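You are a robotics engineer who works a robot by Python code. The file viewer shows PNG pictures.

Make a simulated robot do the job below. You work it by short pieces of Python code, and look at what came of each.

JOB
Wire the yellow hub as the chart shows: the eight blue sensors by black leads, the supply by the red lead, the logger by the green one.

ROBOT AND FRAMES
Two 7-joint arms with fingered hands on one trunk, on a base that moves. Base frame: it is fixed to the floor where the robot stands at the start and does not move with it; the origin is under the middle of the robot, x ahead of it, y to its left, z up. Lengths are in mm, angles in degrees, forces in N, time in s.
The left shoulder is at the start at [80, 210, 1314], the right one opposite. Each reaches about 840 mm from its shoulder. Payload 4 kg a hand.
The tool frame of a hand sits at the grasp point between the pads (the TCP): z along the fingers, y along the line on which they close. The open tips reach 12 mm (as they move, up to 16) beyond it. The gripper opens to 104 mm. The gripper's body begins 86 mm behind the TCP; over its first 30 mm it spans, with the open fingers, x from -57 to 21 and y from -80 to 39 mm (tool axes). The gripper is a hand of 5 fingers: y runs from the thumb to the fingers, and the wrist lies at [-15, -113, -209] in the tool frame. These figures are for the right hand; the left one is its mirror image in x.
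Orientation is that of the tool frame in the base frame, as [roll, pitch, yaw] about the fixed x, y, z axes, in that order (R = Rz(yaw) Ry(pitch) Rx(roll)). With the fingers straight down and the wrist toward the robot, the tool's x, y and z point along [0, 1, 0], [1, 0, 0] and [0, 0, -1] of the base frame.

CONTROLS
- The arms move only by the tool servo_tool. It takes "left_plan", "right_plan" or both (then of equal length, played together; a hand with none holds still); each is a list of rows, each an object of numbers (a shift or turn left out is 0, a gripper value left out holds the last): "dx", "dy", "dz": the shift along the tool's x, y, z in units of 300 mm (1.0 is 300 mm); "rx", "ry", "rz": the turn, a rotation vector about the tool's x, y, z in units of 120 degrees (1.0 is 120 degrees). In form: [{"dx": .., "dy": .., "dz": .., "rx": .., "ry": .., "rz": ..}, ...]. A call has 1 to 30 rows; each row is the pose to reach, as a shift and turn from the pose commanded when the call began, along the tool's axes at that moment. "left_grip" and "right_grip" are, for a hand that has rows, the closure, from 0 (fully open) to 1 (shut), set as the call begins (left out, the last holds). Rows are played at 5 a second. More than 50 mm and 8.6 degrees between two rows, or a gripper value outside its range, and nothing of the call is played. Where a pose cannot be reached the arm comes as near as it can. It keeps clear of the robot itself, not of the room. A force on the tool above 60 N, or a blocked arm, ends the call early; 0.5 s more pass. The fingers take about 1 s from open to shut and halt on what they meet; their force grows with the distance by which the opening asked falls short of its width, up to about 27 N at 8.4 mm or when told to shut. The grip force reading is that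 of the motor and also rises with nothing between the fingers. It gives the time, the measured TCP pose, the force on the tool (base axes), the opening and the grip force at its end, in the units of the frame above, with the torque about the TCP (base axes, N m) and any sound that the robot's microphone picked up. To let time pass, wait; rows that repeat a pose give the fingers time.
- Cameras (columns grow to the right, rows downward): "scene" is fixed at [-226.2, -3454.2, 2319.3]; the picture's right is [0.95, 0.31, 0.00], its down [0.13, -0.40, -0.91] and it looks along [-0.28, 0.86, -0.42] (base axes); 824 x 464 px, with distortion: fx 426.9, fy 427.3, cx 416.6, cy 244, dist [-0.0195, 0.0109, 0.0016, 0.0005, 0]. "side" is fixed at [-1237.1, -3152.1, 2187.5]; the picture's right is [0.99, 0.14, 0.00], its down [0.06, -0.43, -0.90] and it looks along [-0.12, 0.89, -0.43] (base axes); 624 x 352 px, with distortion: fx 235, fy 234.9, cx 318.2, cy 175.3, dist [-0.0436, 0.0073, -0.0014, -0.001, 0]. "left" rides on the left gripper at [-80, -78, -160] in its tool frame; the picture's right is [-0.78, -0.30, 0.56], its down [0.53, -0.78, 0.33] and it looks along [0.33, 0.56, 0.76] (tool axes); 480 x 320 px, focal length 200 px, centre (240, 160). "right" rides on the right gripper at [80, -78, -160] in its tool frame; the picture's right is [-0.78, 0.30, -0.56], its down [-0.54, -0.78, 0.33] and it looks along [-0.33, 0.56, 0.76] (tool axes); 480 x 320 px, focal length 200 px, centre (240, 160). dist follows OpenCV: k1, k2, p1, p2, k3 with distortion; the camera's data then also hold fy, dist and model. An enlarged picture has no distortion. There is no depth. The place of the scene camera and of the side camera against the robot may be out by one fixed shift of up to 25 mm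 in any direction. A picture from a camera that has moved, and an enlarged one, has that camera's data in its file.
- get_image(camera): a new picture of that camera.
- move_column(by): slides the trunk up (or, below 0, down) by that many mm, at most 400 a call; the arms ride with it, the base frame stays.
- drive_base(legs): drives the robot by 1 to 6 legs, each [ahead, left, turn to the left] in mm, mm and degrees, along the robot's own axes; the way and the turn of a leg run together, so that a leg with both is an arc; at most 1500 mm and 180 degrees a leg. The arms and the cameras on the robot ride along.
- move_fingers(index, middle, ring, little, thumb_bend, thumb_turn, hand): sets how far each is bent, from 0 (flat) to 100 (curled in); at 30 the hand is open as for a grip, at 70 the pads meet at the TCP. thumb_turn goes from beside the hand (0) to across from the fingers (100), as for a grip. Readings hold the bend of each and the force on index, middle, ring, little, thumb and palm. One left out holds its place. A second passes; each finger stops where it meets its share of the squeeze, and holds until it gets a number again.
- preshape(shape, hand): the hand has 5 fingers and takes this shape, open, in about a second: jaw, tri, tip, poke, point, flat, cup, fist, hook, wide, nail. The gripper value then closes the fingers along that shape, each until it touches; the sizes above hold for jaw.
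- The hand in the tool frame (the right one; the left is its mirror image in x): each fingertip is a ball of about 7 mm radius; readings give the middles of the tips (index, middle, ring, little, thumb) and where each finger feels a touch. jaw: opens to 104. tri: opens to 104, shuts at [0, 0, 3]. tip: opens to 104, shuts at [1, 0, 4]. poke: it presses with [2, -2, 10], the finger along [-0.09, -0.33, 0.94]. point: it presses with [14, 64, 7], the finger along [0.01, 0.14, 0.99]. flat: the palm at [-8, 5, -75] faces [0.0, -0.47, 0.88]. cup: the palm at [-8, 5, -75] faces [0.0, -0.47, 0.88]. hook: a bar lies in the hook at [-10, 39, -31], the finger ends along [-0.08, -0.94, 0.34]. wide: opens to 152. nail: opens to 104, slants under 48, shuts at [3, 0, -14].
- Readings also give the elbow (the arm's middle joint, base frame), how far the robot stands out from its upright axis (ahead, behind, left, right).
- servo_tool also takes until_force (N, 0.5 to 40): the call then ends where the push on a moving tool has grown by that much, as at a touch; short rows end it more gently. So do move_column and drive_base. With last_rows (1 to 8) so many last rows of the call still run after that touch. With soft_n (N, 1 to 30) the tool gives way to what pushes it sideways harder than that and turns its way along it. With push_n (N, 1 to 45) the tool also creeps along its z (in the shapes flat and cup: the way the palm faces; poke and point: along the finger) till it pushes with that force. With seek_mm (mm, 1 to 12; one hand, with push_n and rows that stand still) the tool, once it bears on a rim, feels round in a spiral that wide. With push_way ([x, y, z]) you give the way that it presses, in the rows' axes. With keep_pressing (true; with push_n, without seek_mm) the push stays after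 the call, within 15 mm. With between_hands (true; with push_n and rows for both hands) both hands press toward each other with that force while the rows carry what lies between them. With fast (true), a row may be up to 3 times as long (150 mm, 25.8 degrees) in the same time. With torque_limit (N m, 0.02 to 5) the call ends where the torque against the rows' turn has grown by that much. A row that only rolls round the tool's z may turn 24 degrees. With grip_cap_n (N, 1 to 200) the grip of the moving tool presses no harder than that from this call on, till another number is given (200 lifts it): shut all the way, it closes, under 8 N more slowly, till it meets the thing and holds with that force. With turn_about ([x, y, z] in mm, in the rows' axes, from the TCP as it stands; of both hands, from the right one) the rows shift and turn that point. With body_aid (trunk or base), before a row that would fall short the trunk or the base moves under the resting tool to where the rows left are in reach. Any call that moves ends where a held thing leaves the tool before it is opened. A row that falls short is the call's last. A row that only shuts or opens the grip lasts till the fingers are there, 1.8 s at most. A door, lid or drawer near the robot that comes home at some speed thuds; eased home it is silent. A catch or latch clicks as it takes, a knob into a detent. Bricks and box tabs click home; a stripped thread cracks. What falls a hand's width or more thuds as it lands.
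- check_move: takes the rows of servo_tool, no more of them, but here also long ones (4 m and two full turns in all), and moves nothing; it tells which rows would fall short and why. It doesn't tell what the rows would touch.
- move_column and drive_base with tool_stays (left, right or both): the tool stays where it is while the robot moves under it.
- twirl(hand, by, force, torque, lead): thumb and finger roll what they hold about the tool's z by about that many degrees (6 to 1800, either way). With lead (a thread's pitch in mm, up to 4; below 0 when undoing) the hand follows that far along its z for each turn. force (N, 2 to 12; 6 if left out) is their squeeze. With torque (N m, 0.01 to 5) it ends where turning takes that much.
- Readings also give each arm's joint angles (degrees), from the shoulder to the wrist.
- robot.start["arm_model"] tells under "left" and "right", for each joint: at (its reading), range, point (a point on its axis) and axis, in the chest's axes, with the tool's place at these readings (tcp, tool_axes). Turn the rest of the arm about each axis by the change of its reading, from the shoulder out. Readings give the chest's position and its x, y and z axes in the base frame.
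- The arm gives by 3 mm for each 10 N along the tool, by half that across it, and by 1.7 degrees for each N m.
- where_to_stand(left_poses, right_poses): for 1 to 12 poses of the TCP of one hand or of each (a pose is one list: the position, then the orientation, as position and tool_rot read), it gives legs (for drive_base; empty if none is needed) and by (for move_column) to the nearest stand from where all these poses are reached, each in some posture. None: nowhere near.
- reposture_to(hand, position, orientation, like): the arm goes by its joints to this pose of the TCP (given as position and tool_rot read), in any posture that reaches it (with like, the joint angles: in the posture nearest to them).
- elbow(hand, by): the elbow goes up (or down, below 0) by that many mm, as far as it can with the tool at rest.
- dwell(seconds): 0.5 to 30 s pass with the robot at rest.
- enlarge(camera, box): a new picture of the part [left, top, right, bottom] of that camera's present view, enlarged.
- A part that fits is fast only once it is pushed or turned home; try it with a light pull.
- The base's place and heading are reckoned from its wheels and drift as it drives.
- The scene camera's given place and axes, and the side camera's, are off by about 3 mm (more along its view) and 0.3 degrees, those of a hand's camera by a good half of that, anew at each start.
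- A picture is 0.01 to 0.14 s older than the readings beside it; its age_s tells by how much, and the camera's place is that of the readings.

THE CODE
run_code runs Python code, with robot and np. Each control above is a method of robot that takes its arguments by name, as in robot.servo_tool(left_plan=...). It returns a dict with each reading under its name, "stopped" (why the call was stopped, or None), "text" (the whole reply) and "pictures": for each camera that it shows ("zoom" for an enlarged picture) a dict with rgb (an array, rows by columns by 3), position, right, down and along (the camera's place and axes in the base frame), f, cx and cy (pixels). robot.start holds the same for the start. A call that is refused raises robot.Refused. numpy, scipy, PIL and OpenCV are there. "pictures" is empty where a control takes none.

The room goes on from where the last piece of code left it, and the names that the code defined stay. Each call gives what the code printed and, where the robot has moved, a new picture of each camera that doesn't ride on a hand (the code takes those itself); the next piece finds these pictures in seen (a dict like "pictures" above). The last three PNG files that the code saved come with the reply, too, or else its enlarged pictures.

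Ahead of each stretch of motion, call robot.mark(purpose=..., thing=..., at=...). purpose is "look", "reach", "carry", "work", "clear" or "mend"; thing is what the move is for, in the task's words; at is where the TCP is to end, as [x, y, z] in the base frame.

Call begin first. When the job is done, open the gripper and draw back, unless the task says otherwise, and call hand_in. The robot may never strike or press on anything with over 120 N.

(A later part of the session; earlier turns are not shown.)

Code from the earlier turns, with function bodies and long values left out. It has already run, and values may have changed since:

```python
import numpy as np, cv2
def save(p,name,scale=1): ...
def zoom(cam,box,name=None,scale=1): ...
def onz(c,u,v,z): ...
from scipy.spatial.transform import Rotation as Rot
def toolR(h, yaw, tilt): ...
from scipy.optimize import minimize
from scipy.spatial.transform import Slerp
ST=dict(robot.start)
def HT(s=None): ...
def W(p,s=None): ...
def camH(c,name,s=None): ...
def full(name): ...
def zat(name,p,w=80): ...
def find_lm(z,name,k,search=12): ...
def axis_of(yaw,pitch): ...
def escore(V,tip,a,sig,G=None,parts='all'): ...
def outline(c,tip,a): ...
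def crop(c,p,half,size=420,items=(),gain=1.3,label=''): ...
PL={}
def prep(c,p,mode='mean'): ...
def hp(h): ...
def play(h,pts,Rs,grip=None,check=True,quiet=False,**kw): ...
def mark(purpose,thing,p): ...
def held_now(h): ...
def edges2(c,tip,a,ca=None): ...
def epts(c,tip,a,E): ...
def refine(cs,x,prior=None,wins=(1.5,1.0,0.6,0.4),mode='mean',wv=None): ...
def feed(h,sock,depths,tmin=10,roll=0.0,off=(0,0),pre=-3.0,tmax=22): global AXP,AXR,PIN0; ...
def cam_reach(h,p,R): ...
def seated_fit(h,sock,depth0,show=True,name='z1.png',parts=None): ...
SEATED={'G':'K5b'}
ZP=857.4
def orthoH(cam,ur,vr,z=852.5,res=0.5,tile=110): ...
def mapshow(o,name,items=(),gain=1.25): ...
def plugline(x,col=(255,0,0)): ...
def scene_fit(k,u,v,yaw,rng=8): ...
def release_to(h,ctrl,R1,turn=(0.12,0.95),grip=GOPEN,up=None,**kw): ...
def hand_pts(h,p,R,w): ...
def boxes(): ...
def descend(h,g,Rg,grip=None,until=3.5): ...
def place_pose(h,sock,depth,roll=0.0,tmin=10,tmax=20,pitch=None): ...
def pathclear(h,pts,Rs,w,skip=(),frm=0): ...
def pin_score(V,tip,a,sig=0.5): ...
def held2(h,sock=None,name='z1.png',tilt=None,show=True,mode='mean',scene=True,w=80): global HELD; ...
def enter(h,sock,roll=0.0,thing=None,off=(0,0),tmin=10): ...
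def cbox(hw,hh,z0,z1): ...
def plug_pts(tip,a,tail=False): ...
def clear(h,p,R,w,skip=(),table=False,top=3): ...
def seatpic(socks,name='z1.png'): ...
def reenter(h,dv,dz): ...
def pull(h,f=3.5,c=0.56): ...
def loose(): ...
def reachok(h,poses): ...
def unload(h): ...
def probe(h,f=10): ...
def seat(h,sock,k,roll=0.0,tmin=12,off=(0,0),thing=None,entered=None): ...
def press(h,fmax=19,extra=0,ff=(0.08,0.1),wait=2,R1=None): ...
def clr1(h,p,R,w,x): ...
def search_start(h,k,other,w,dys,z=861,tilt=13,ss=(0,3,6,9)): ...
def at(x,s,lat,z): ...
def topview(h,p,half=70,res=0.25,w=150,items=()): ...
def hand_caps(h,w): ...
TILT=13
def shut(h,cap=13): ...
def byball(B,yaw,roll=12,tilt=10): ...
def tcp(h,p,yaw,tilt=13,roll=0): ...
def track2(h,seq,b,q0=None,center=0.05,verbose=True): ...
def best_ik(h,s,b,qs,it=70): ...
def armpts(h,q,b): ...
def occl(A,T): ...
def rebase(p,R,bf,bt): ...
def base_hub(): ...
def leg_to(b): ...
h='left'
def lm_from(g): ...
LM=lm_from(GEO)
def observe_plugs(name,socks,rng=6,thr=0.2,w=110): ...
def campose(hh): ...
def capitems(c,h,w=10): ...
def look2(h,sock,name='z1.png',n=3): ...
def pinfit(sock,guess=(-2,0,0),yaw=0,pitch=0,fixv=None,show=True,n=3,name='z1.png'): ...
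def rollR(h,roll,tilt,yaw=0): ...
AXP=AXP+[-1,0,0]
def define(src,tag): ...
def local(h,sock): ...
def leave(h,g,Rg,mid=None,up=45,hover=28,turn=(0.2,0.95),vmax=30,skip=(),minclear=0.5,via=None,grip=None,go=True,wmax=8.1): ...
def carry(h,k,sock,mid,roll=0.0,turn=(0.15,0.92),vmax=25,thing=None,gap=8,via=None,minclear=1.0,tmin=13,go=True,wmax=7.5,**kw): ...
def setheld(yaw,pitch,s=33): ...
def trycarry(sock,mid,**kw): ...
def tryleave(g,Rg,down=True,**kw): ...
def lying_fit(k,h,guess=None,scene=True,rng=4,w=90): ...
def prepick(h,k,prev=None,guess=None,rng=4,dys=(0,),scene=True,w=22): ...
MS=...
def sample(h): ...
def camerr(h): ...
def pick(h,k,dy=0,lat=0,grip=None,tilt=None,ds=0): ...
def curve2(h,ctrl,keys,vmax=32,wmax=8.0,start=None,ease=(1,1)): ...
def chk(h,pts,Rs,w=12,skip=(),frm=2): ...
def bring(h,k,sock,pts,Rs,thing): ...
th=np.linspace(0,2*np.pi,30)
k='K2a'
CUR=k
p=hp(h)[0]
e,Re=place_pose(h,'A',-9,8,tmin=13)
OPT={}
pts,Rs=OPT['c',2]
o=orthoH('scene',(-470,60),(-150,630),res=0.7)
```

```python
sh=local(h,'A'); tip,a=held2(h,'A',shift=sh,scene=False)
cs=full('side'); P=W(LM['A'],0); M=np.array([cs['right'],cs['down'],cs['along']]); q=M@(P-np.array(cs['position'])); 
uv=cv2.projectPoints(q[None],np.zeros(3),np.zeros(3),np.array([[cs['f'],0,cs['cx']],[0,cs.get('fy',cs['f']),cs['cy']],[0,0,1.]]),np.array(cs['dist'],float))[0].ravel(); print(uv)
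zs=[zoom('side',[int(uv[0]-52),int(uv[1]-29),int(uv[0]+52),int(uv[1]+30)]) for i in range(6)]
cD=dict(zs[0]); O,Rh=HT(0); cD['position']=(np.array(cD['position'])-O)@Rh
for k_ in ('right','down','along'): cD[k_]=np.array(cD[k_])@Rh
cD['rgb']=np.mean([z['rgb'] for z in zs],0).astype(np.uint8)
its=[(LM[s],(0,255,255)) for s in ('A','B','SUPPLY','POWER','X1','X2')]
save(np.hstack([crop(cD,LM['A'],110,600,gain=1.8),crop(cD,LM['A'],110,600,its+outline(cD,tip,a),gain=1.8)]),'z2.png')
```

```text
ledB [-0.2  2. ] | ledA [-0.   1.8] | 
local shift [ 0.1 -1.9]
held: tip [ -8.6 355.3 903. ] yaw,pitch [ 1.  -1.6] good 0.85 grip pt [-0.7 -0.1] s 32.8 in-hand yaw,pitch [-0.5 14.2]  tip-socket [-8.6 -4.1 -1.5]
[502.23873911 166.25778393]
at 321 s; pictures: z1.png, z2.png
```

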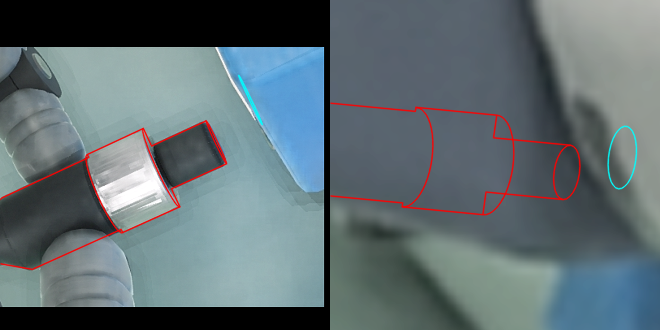

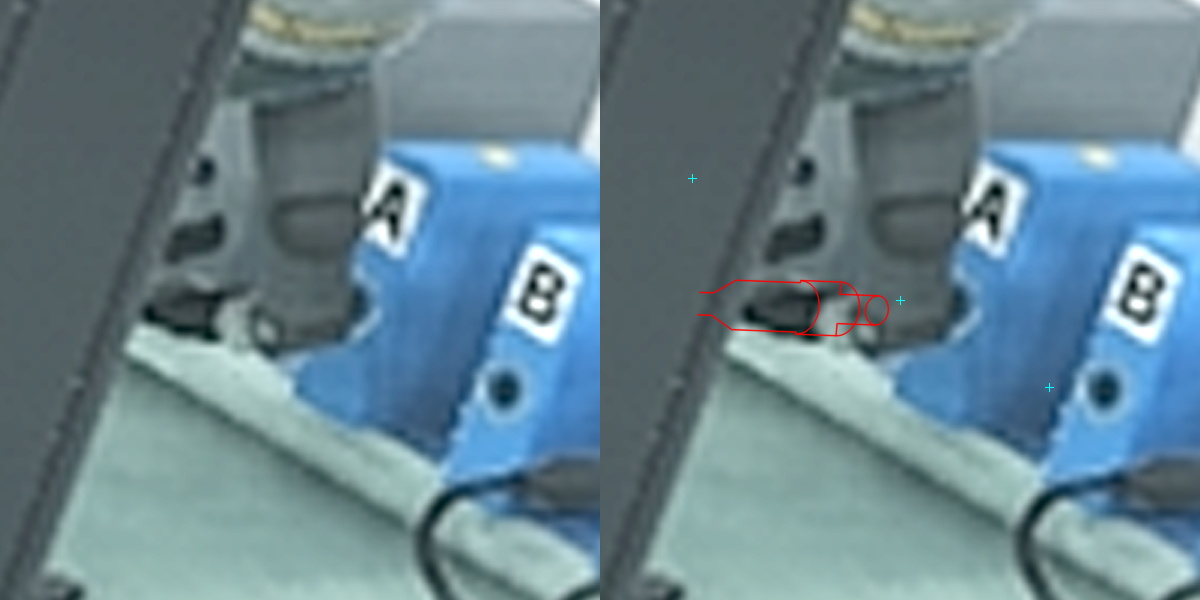

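```python
print('camerr',camerr(h).round(1),np.mean(MS[h],0).round(1),np.std(MS[h],0).round(1),len(MS[h]))
for kk in ('ledA','ledB','ledC'):
    z=zat(h,LM[kk])
    if z is not None:
        uv,sc,ab,im=find_lm(z,h,kk,5); print(kk,sc,(onz(camH(z,h),uv[0],uv[1],LM[kk][2])-LM[kk]).round(2))
print(camH(full(h),h)['position'])
tip,a=held2(h,'A',shift=sh,fixd=2.2)
```

```text
camerr [ 0.5  0.  -0.8] [ -80.1  -77.1 -161. ] [0.7 0.9 0.9] 8
ledA 0.9036484956741333 [-0.01  1.79  0.  ]
ledB 0.8949036598205566 [-0.2   1.99  0.  ]
[   5.48107988  306.94488475 1072.14837579]
held: tip [ -9.1 355.8 900.9] yaw,pitch [ 0.4 -0.3] good 0.68 grip pt [0.6 2.6] s 31.8 in-hand yaw,pitch [-1.3 13.1] scene: -9.8 along the ray (score 0.31) tip-socket [-9.1 -3.5 -3.6]
at 321 s; pictures: z1.png
```

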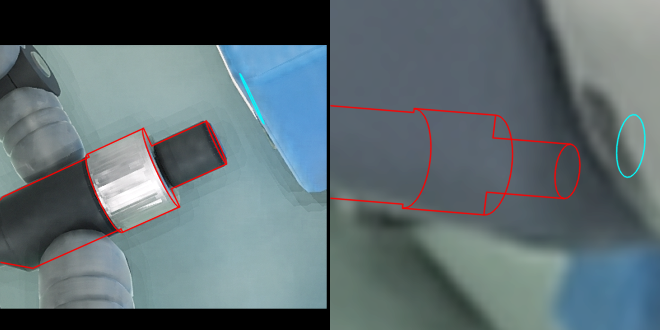

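```python
tip,a=held2(h,'A',shift=sh,fixd=1.2,show=False)
d=enter(h,'A',roll=8,tmin=12,thing='black lead plug into sensor A')
t_,a_,im=seated_fit(h,'A',d)
```

```text
held: tip [ -8.9 355.6 901.9] yaw,pitch [ 0.7 -1. ] good 0.74 grip pt [-0.   1.3] s 32.2 in-hand yaw,pitch [-0.9 13.6] scene: -9.8 along the ray (score 0.30) tip-socket [-8.9 -3.7 -2.6]
clearance at home [(10.5, 'A', 'thumb tip'), (15.2, 'supply', 'index base'), (18.2, 'B', 'thumb base')]
left t=324.0 pinch [-26.7 361.4 905.7] yaw/tilt/roll [ 3.1 13.4 -8. ] F [-3.  -0.4  0.4] T [-0.02 -0.01  0.04] w 9.3 gf 12.5
   tips [-2.5, 11.2, -14.1] [-1.6, -12.8, -14.9] ff [12.1, 0.1, 0.1, 0.1, 11.6, 0.1] q [  27   82 -120   34   78  -52   97] elbow [-361.  219. 1228.]
   >> left_touch: [[-3.0, 6.1, -13.8], -, -, -, [-1.6, -8.8, -15.1]] | left joints allow a turn about the tool's z of: [40.0, -20.0] | stopped in row 8 (left hand): the force on the tool changed by as much as was asked; the commanded pose now lies on the row's line, as far along as the tool got
depth 6.0 off axis [-0.  -0.1]
A seat: tip-socket [4.9 0.7 3.8] yaw,pitch [-0.9  1. ] good 0.60 sd [0.3 0.4 1.3 0.3 1.1]
at 324 s; pictures: scene, side, z1.png
```

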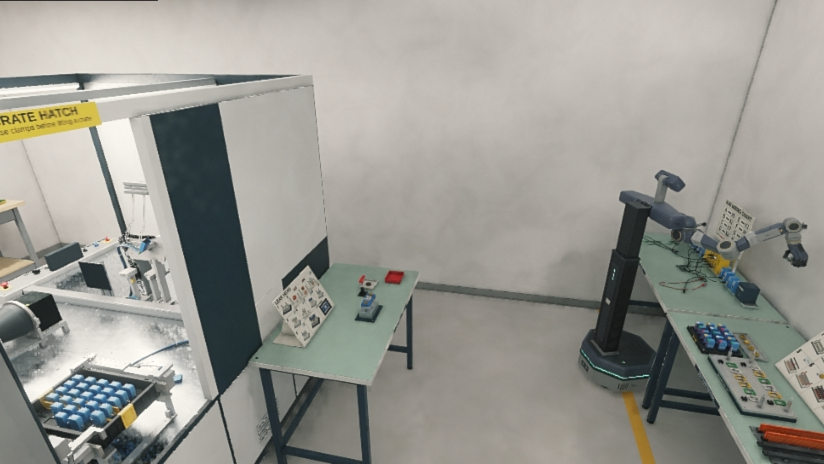

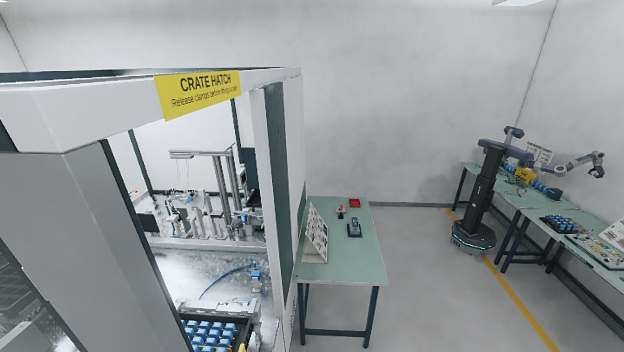

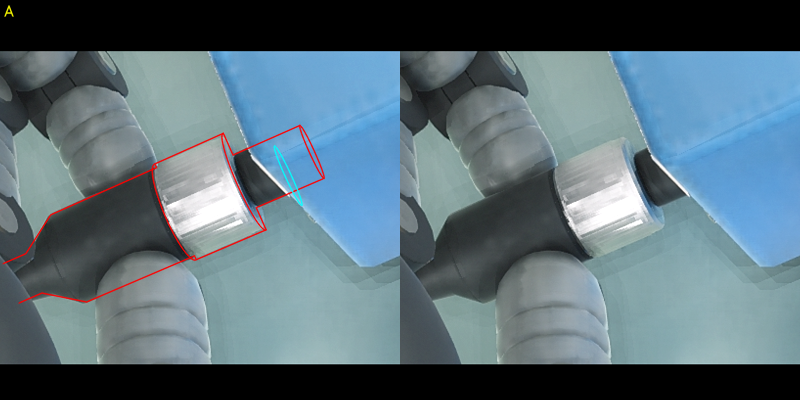

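```python
ok=seat(h,'A',k,entered=d)
t_,a_,im=seated_fit(h,'A',11,show=False)
c=camH(zat('scene',[-160,260,860],136),'scene')
save(np.hstack([cv2.resize(im,(500,500)),crop(c,np.array([-160,265,862.]),75,500,gain=1.8)]),'z1.png'); save(full(h),'z2.png',2)
```

```text
left t=326.9 pinch [-22.4 363.1 905.1] yaw/tilt/roll [ 3.6 13.1 -7.8] F [-9.3 -1.   0.4] T [ 0.01 -0.15  0.02] w 8.0 gf 27.0
   tips [-4.3, 9.2, -13.8] [1.2, -13.2, -15.6] ff [24.5, 0.0, 0.0, 0.0, 26.4, 0.0] q [  25   80 -118   29   79  -53   95] elbow [-349.  207. 1224.]
   >> left_touch: [[-3.1, 7.1, -13.8], -, -, -, [-0.5, -8.0, -15.7]] | left joints allow a turn about the tool's z of: [50.0, -10.0] | stopped in row 11 (left hand): the force on the tool changed by as much as was asked; the commanded pose now lies on the row's line, as far along as the tool got
depth 10.2 off axis [ 1.7 -0.7]
A seat: tip-socket [ 4.9  0.2 -0.3] yaw,pitch [ 0.8 -4.8] good 0.25 sd [0.2 0.3 0.7 0.7 1.7]
at 327 s; pictures: scene, side, z1.png, z2.png
```

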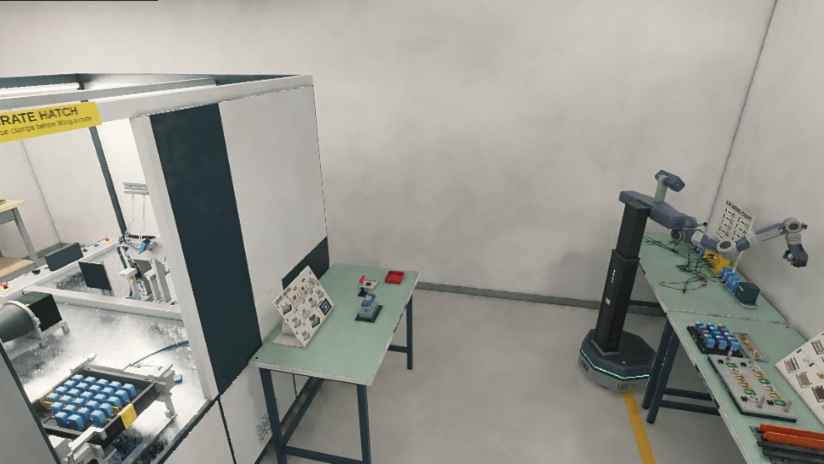

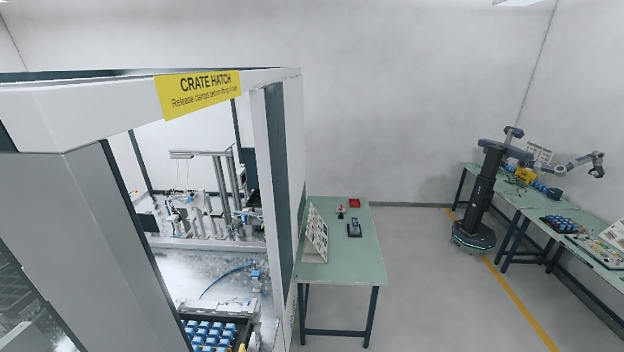

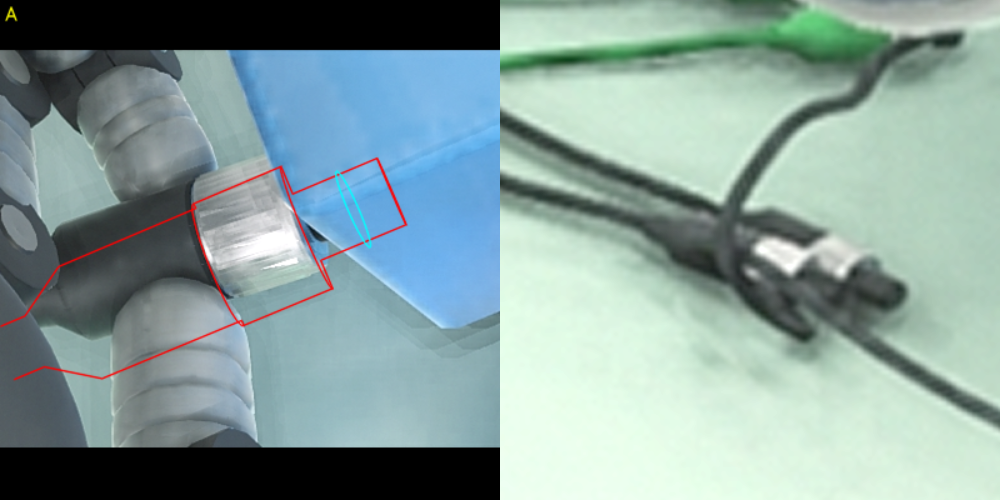

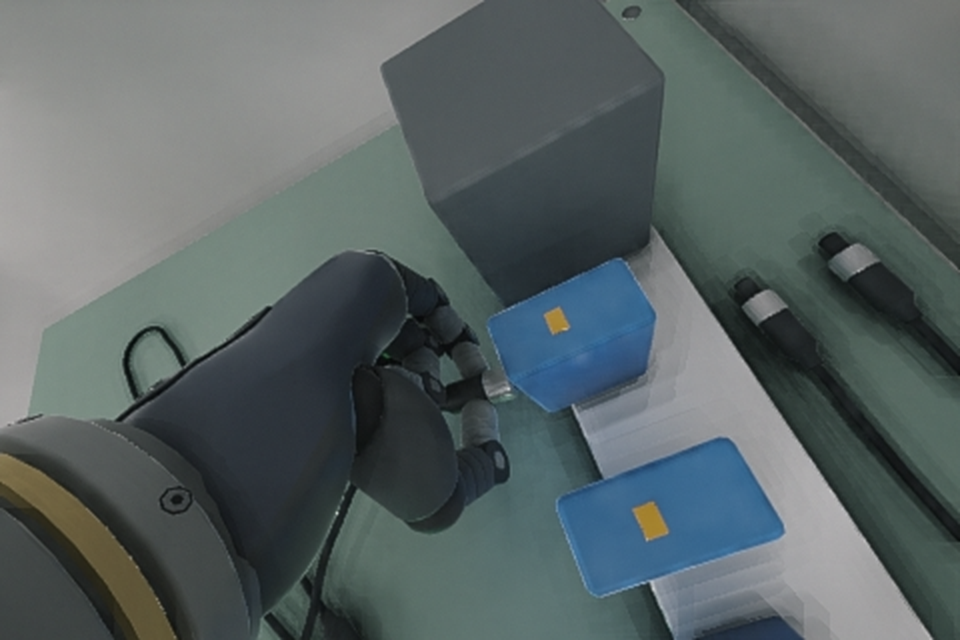

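```python
sh=local(h,'A'); print(camerr(h).round(1))
c=camH(zat(h,LM['A']+[-15,0,0],80),h); c['position']=c['position']+sh
V=prep(c,LM['A'],'mean')
def fitz(z):
    f=lambda x,s:-escore(V,LM['A']+[x[0],x[1],z],axis_of(x[2],x[3]),s,None,'all')+(x[3]/60)**2
    x=min([(du,dv,yw,0) for du in np.arange(0,12,1.) for dv in np.arange(-4,5,1.) for yw in (-10,-5,0,5)],key=lambda x:f(x,0.8))
    s=minimize(f,x,args=(0.35,),method='Nelder-Mead',options=dict(initial_simplex=np.vstack([x,np.array(x)+np.diag([.5,.5,2,3])]),xatol=0.03,fatol=1e-4)); print(z,s.x.round(1),round(-s.fun,2)); return s.x
for z in (2,-2,0): x=fitz(z)
edge=[(np.array([[0,346,950],[0,374,950],[0,374,866],[0,346,866],[0,346,950.]]),(255,255,0))]
save(crop(c,LM['A']+[-15,0,0],34,800,outline(c,LM['A']+[x[0],x[1],0],axis_of(x[2],x[3]))+edge+[(LM['A']+np.c_[0*th,4.8*np.cos(th),4.8*np.sin(th)],(0,255,255))]),'z1.png')
```

```text
ledB [-0.2  1.4] | ledA [-0.2  1.4] | 
local shift [ 0.2 -1.4]
[0.4 0.3 0.4]
2 [ 6.1 -0.5 -6.3  2.2] 0.2
-2 [ 5.1  0.4 -6.6  0.4] 0.2
0 [ 5.6 -0.1 -6.3  1.4] 0.2
at 327 s; pictures: z1.png
```

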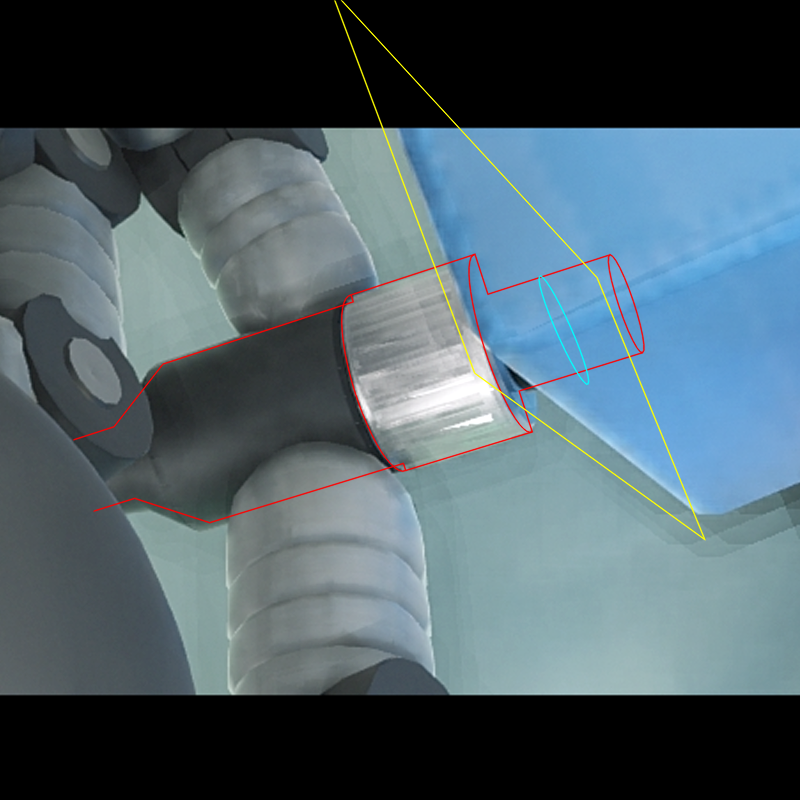

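```python
p0,R0=hp(h)
mark('work','black lead plug into sensor A',LM['A']+[-20,0,0])
seq=[(-1.2,-1.5,0),(-1.5,-2.8,0),(0,-3.3,0.1),(1.8,-3.7,0.2),(3.6,-4.0,0.3),(5.4,-4.3,0.4),(7.2,-4.6,0.5),(9,-4.9,0.6),(10.8,-5.2,0.7),(12.4,-5.4,0.8)]
r=play(h,[p0+s for s in seq],[R0]*len(seq),grip=1.0,grip_cap_n=200,until_force=11); print((hp(h)[0]-AXP).round(1))
def canted(h,sock,name='z1.png'):
    sh=local(h,sock); c=camH(zat(h,LM[sock]+[-15,0,0],80),h); c['position']=c['position']+sh; V=prep(c,LM[sock],'mean')
    f=lambda x,s:-escore(V,LM[sock]+[x[0],x[1],0],axis_of(x[2],x[3]),s,None,'all')+(x[3]/60)**2
    x=min([(du,dv,yw,0) for du in np.arange(0,12.1,1.) for dv in np.arange(-3,4,1.) for yw in (-8,-4,0,4,8)],key=lambda x:f(x,0.8))
    s=minimize(f,x,args=(0.35,),method='Nelder-Mead',options=dict(initial_simplex=np.vstack([x,np.array(x)+np.diag([.5,.5,2,3])]),xatol=0.03,fatol=1e-4)); x=s.x; print('depth, dv, yaw, pitch',x.round(1),round(-s.fun,2))
    save(crop(c,LM[sock]+[-15,0,0],34,500,outline(c,LM[sock]+[x[0],x[1],0],axis_of(x[2],x[3]))),name); return x
canted(h,'A')
```

```text
left t=329.1 pinch [-21.4 363.  905.7] yaw/tilt/roll [ 3.9 13.1 -7.9] F [-7.   1.4 -0.2] T [ 0.   -0.1   0.06] w 7.8 gf 26.9
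   tips [-4.3, 9.2, -13.8] [1.2, -13.2, -15.6] ff [26.3, 0.1, 0.0, 0.0, 26.0, 0.0] q [  25   80 -118   29   78  -53   96] elbow [-352.  209. 1222.]
   >> left_touch: [[-2.8, 6.6, -14.1], -, -, -, [0.8, -8.6, -16.0]] | left joints allow a turn about the tool's z of: [50.0, -10.0] | stopped in row 8 (left hand): the force on the tool changed by as much as was asked; the commanded pose now lies on the row's line, as far along as the tool got
[11.2  1.5 -0.1]
ledB [1. 2.] | ledA [1. 2.] | 
local shift [-1. -2.]
depth, dv, yaw, pitch [ 6.1 -0.1 -5.9  2.1] 0.21
at 329 s; pictures: scene, side, z1.png
```

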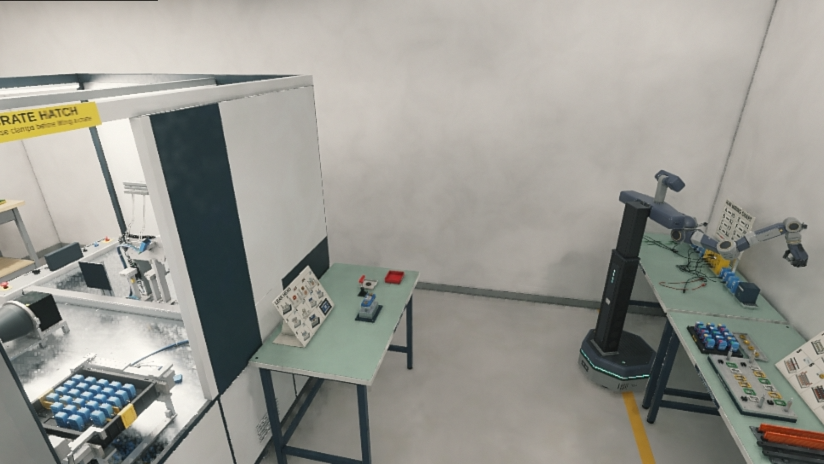

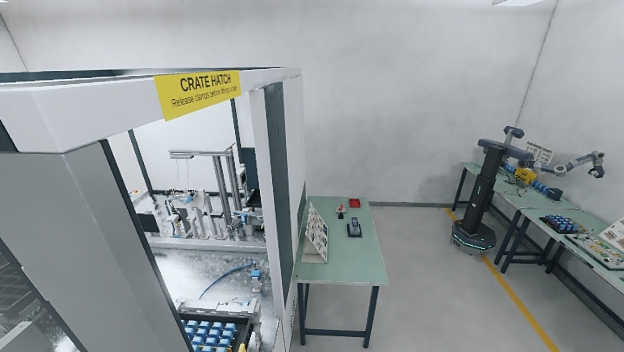

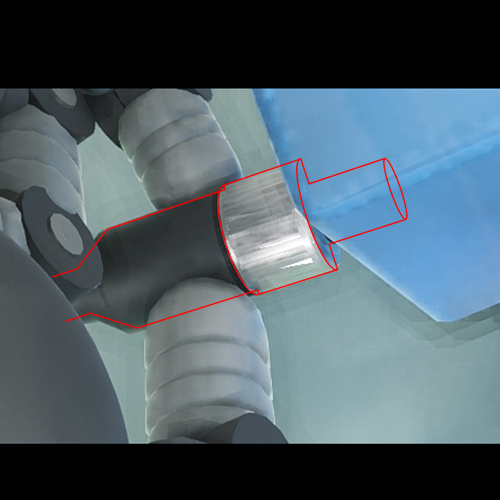

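```python
p0,R0=hp(h)
mark('mend','black lead plug into sensor A',LM['A']+[-20,0,0])
seq=[(-2.2,-0.6,0),(-3.6,-1.8,0),(-3.8,-3.0,0)]
r=play(h,[p0+s for s in seq],[R0]*len(seq)); print((hp(h)[0]-AXP).round(1)); canted(h,'A')
```

```text
left t=330.2 pinch [-23.4 360.3 906. ] yaw/tilt/roll [ 4. 13. -8.] F [-0.1  4.8 -0.8] T [-0.05  0.    0.1 ] w 7.5 gf 26.7
   tips [-4.0, 11.4, -13.3] [-1.1, -11.8, -16.4] ff [28.5, 0.0, 0.1, 0.0, 24.2, 0.0] q [  26   81 -118   32   77  -53   98] elbow [-356.  211. 1227.]
   >> left_touch: [[-4.0, 7.0, -13.6], -, -, -, [-1.6, -7.6, -16.5]] | left joints allow a turn about the tool's z of: [50.0, -20.0]
[ 9.3 -1.2  0.2]
ledB [-0.8  1.6] | ledA [-0.8  1. ] | 
local shift [ 0.8 -1.3]
depth, dv, yaw, pitch [ 6.2 -0.2  1.6 -1. ] 0.21
at 330 s; pictures: scene, side, z1.png
```

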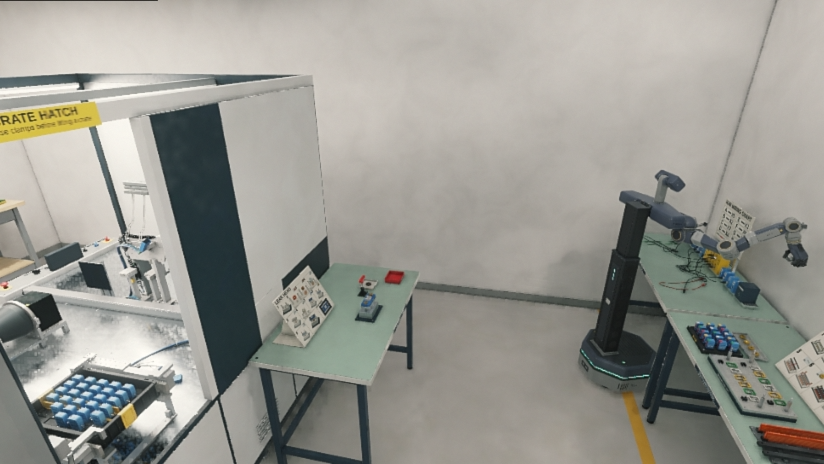

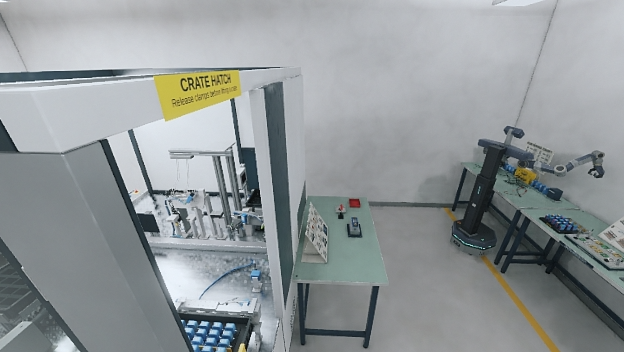

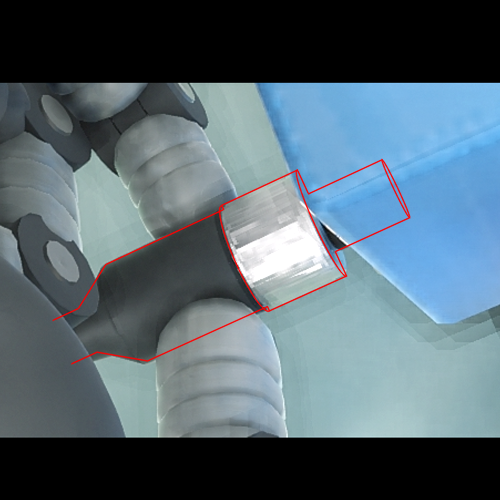

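```python
p0,R0=hp(h); AXP=p0-[6.2,0,0]
mark('work','black lead plug into sensor A',LM['A']+[-20,0,0])
ss=np.arange(1.8,17.1,1.8); seq=[(s,0.5-0.07*s,0.06*s) for s in ss]
r=play(h,[p0+s for s in seq],[R0]*len(seq),grip=1.0,grip_cap_n=200,until_force=20); print((hp(h)[0]-AXP).round(1))
if 'snap' in r['text']:
    f=pull(h)
    if f>1: SEATED['A']=k
canted(h,'A')
```

```text
left t=333.2 pinch [-18.7 362.5 906. ] yaw/tilt/roll [ 4.8 12.8 -7.8] F [-10.1  -0.2   1.3] T [ 0.   -0.19  0.09] w 7.4 gf 26.5
   tips [-4.3, 9.4, -15.0] [3.5, -12.3, -17.4] ff [25.4, 0.0, 0.1, 0.0, 26.4, 0.0] q [  23   80 -116   27   78  -54   95] elbow [-344.  200. 1218.]
   >> left_touch: [[-2.8, 6.3, -13.6], -, -, -, [1.4, -6.9, -16.2]] | left joints allow a turn about the tool's z of: [50.0, -10.0] | stopped in row 9 (left hand): the force on the tool changed by as much as was asked; the commanded pose now lies on the row's line, as far along as the tool got
[10.9  2.2  0. ]
ledB [-0.6  1. ] | ledA [-0.6  0.8] | 
local shift [ 0.6 -0.9]
depth, dv, yaw, pitch [ 6.8 -0.3 -5.7  0.9] 0.19
at 333 s; pictures: scene, side, z1.png
```

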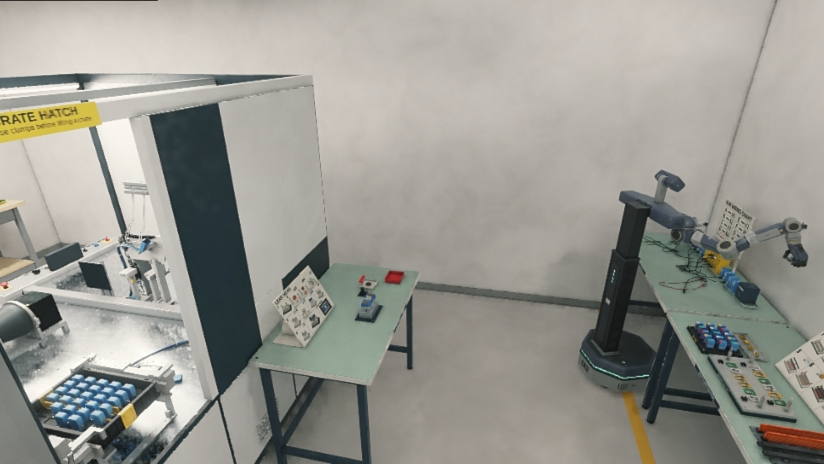

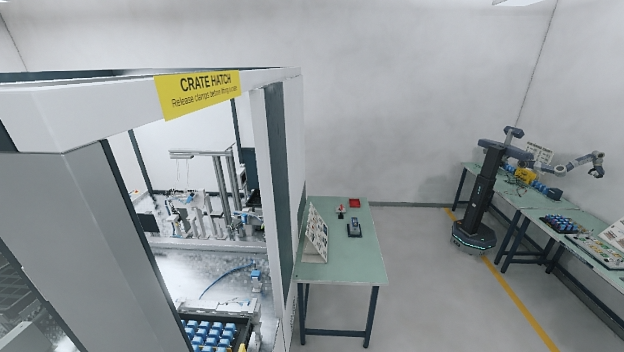

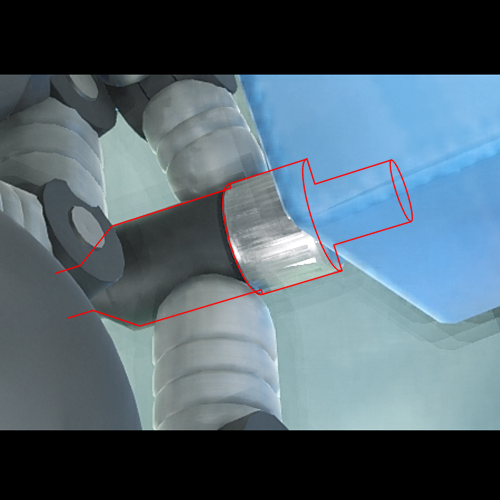

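```python
p0,R0=hp(h); R1=Rot.from_euler('z',6,degrees=True).as_matrix()@R0
print(clear(h,LM['A']+[-16,0,0],R1,10,skip=(CUR,)))
seq=[(-2.5,-1.2,0),(-4,-2.2,0),(-2,-3.0,0.1),(0,-3.8,0.2),(2,-4.5,0.3),(4,-5.2,0.4),(6,-5.8,0.5),(8,-6.3,0.6),(10,-6.7,0.7),(12,-7.0,0.8),(13.5,-7.1,0.8)]
sl=Slerp([0,1],Rot.from_matrix([R0,R1])); Rs=[sl(min(1,(i+1)/4)).as_matrix() for i in range(len(seq))]
print(reachok(h,[(p0+seq[-1],R1)]))
r=play(h,[p0+s for s in seq[:2]],Rs[:2],quiet=True); print(np.array(ST[h+'_ft_force'])@HT()[1])
p1,Rr=hp(h); dR=[R@Rs[1].T@Rr for R in Rs[2:]]
r=play(h,[p1+np.array(s)-seq[1] for s in seq[2:]],dR,grip=1.0,grip_cap_n=200,until_force=22); print((hp(h)[0]-AXP).round(1))
canted(h,'A')
```

```text
[(5.1, 'A', 'thumb tip'), (8.9, 'B', 'thumb base'), (17.9, 'supply', 'index base')]
every row is in reach
[-3.29726813  1.22393745  0.5       ]
left t=335.9 pinch [-12.2 359.1 906.7] yaw/tilt/roll [11.3 12.5 -7.6] F [-22.5   0.5   2.5] T [ 0.01 -0.33  0.14] w 7.4 gf 27.0
   tips [-3.4, 10.9, -13.8] [4.3, -10.6, -16.9] ff [26.1, 0.0, 0.1, 0.0, 26.1, 0.1] q [  17   78 -114   16   78  -58   97] elbow [-323.  178. 1208.]
   >> left_touch: [[-2.5, 6.2, -14.4], -, -, -, [3.5, -7.2, -16.1]] | left joints allow a turn about the tool's z of: [50.0, 0.0] | heard: snap
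[17.3 -1.1  0.7]
ledB [-0.6  2. ] | ledA [-0.8  2. ] | 
local shift [ 0.7 -2. ]
depth, dv, yaw, pitch [10.7  0.1 -1.1  1.3] 0.17
at 336 s; pictures: scene, side, z1.png
```

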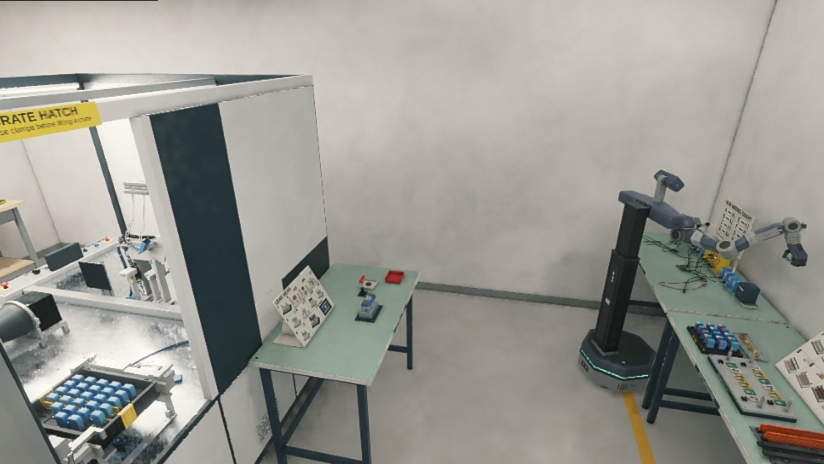

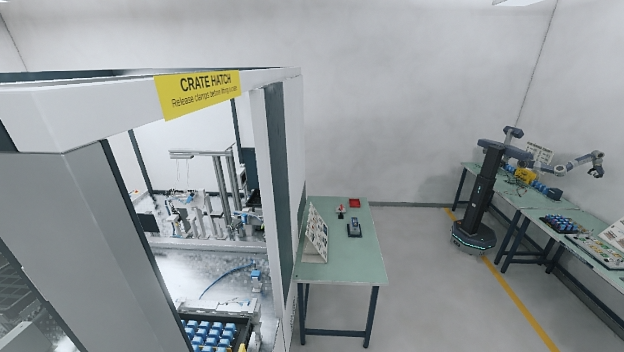

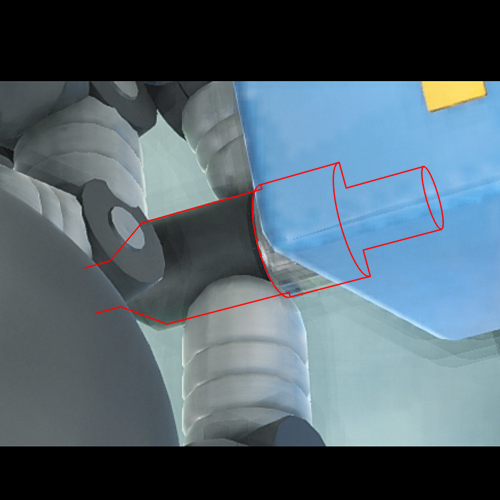

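```python
p0,R0=hp(h); seq=[(-6,2.4,-0.5),(-11,4.4,-0.9),(-13.5,5.4,-1.1),(-13.5,5.4,-1.1),(-13.5,5.4,-1.1)]
r=play(h,[p0+s for s in seq],[R0]*len(seq)); print(np.array(r['left_mean force'])@HT()[1]); canted(h,'A')
SEATED['A']=k
c=camH(zat('scene',[-160,260,860],136),'scene'); zs=[zat('scene',[-160,260,860],136) for i in range(4)]; c['rgb']=np.mean([z['rgb'] for z in zs],0).astype(np.uint8)
save(crop(c,np.array([-160,255,865.]),95,800,gain=1.6),'z2.png')
```

```text
left t=337.0 pinch [-15.4 360.6 905.4] yaw/tilt/roll [10.6 13.  -8. ] F [-4.1 -0.9  1.4] T [ 0.03 -0.05  0.06] w 7.4 gf 27.1
   tips [-3.9, 10.2, -12.6] [3.4, -12.0, -17.5] ff [27.4, 0.0, 0.0, 0.0, 27.4, 0.0] q [  20   79 -115   23   77  -57   99] elbow [-336.  191. 1216.]
   >> left_mean force: [-4.5, -0.19, 1.41] | left_touch: [[-3.2, 7.0, -14.1], -, -, -, [1.5, -8.2, -15.7]] | right_mean force: [-0.09, 0.06, -0.02] | left joints allow a turn about the tool's z of: [50.0, -10.0]
[-4.49733062  0.24518824  1.41      ]
ledB [-0.4  2.2] | ledA [-0.2  2. ] | 
local shift [ 0.3 -2.1]
depth, dv, yaw, pitch [10.8 -0.2 -1.1 -0.3] 0.18
at 337 s; pictures: scene, side, z1.png, z2.png
```

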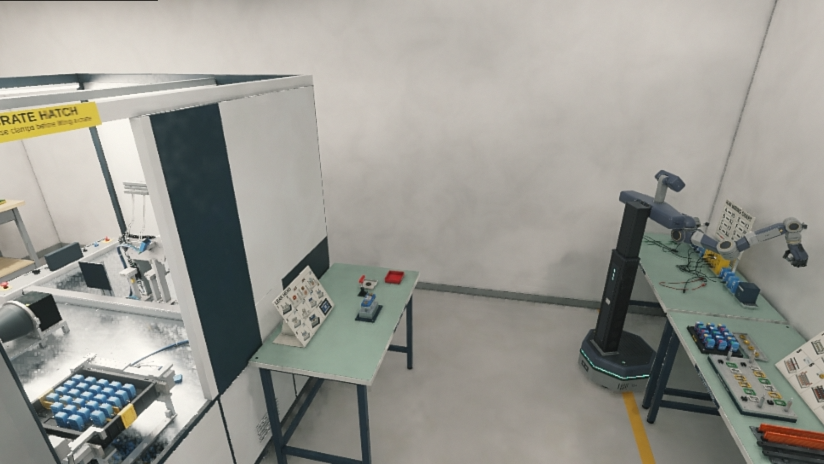

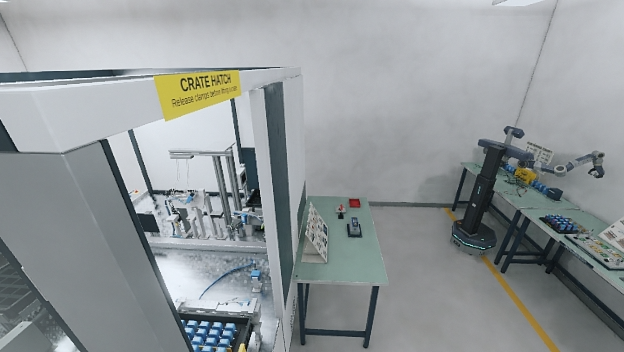

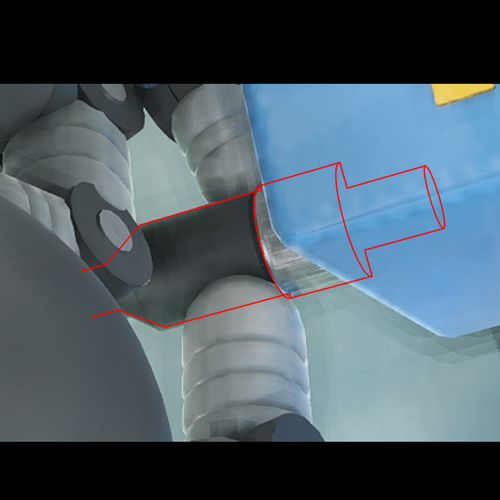

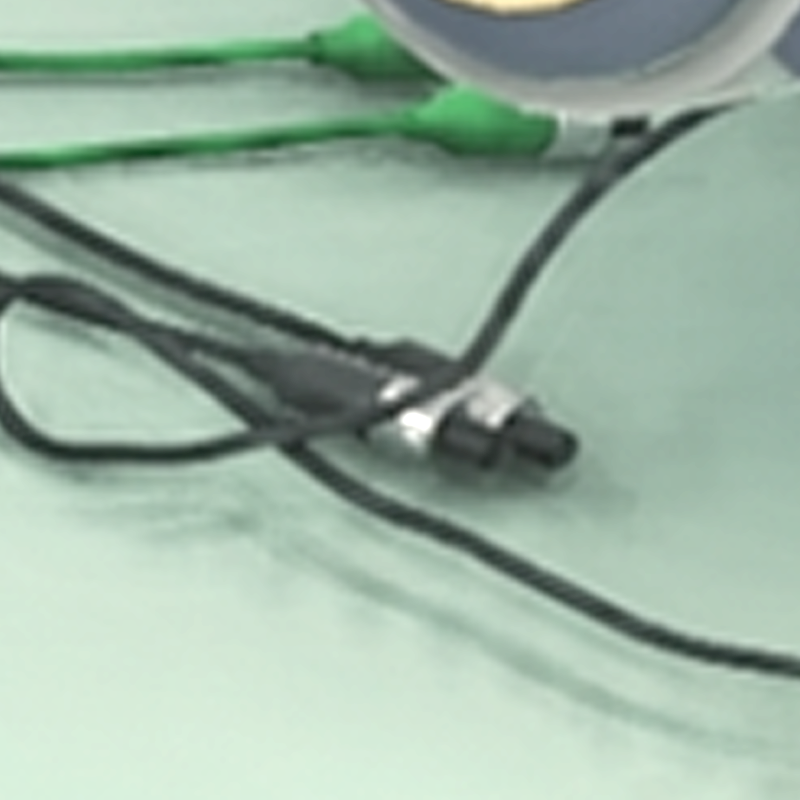

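```python
p0,R0=hp(h); seq=[(-3,1.3,-0.3),(-5.4,2.3,-0.6),(-5.4,2.3,-0.6),(-5.4,2.3,-0.6)]
r=play(h,[p0+s for s in seq],[R0]*len(seq),quiet=True); F=np.array(r['left_mean force'])@HT()[1]; print(F); x_=canted(h,'A')
if x_[0]>10 and F[0]>1:
    g=np.array([-160,280,ZP]); mark('reach','black lead for sensor B',g)
    r=leave(h,g,toolR(h,-55,TILT),mid=[np.array([-100,350,1020.])],hover=120,vmax=30,skip=('in A',),grip=0.785)
    save(topview(h,np.array([-160,265,857.]),half=110,res=0.25,w=220),'z1.png'); save(full(h),'z2.png',2); print(camH(full(h),h)['position'])
    o=orthoH('scene',(-400,60),(0,600),res=0.6); mapshow(o,'m1.png')
```

```text
[3.94965449 0.21983955 1.89      ]
ledB [-0.6  2. ] | ledA [-0.6  1.6] | left A [-0.7  1.2] 0.18 | 
local shift [ 0.6 -1.8]
depth, dv, yaw, pitch [10.7 -0.4  0.7 -0.7] 0.17
rows 13 path clearance [(16.3, 'A', 'thumb tip', 1), (17.2, 'B', 'thumb mid', 1), (28.4, 'supply', 'index mid', 1)]
left t=343.0 pinch [-162.7  282.6  975.5] yaw/tilt/roll [-54.9  12.7  -0.2] F [ 0.1 -0.5  0.2] T [0.   0.01 0.02] w 22.6 gf 0.0
   tips [-2.8, 19.2, -12.3] [-2.1, -18.9, -15.1] ff [0.0, 0.0, 0.0, 0.0, 0.0, 0.0] q [  67   97 -119   90   72  -26   58] elbow [-553.  283. 1310.]
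   >> left joints allow a turn about the tool's z of: [0.0, -160.0]
[-198.81689096  204.01983071 1135.91253013]
at 343 s; pictures: scene, side, z1.png, z2.png, m1.png
```

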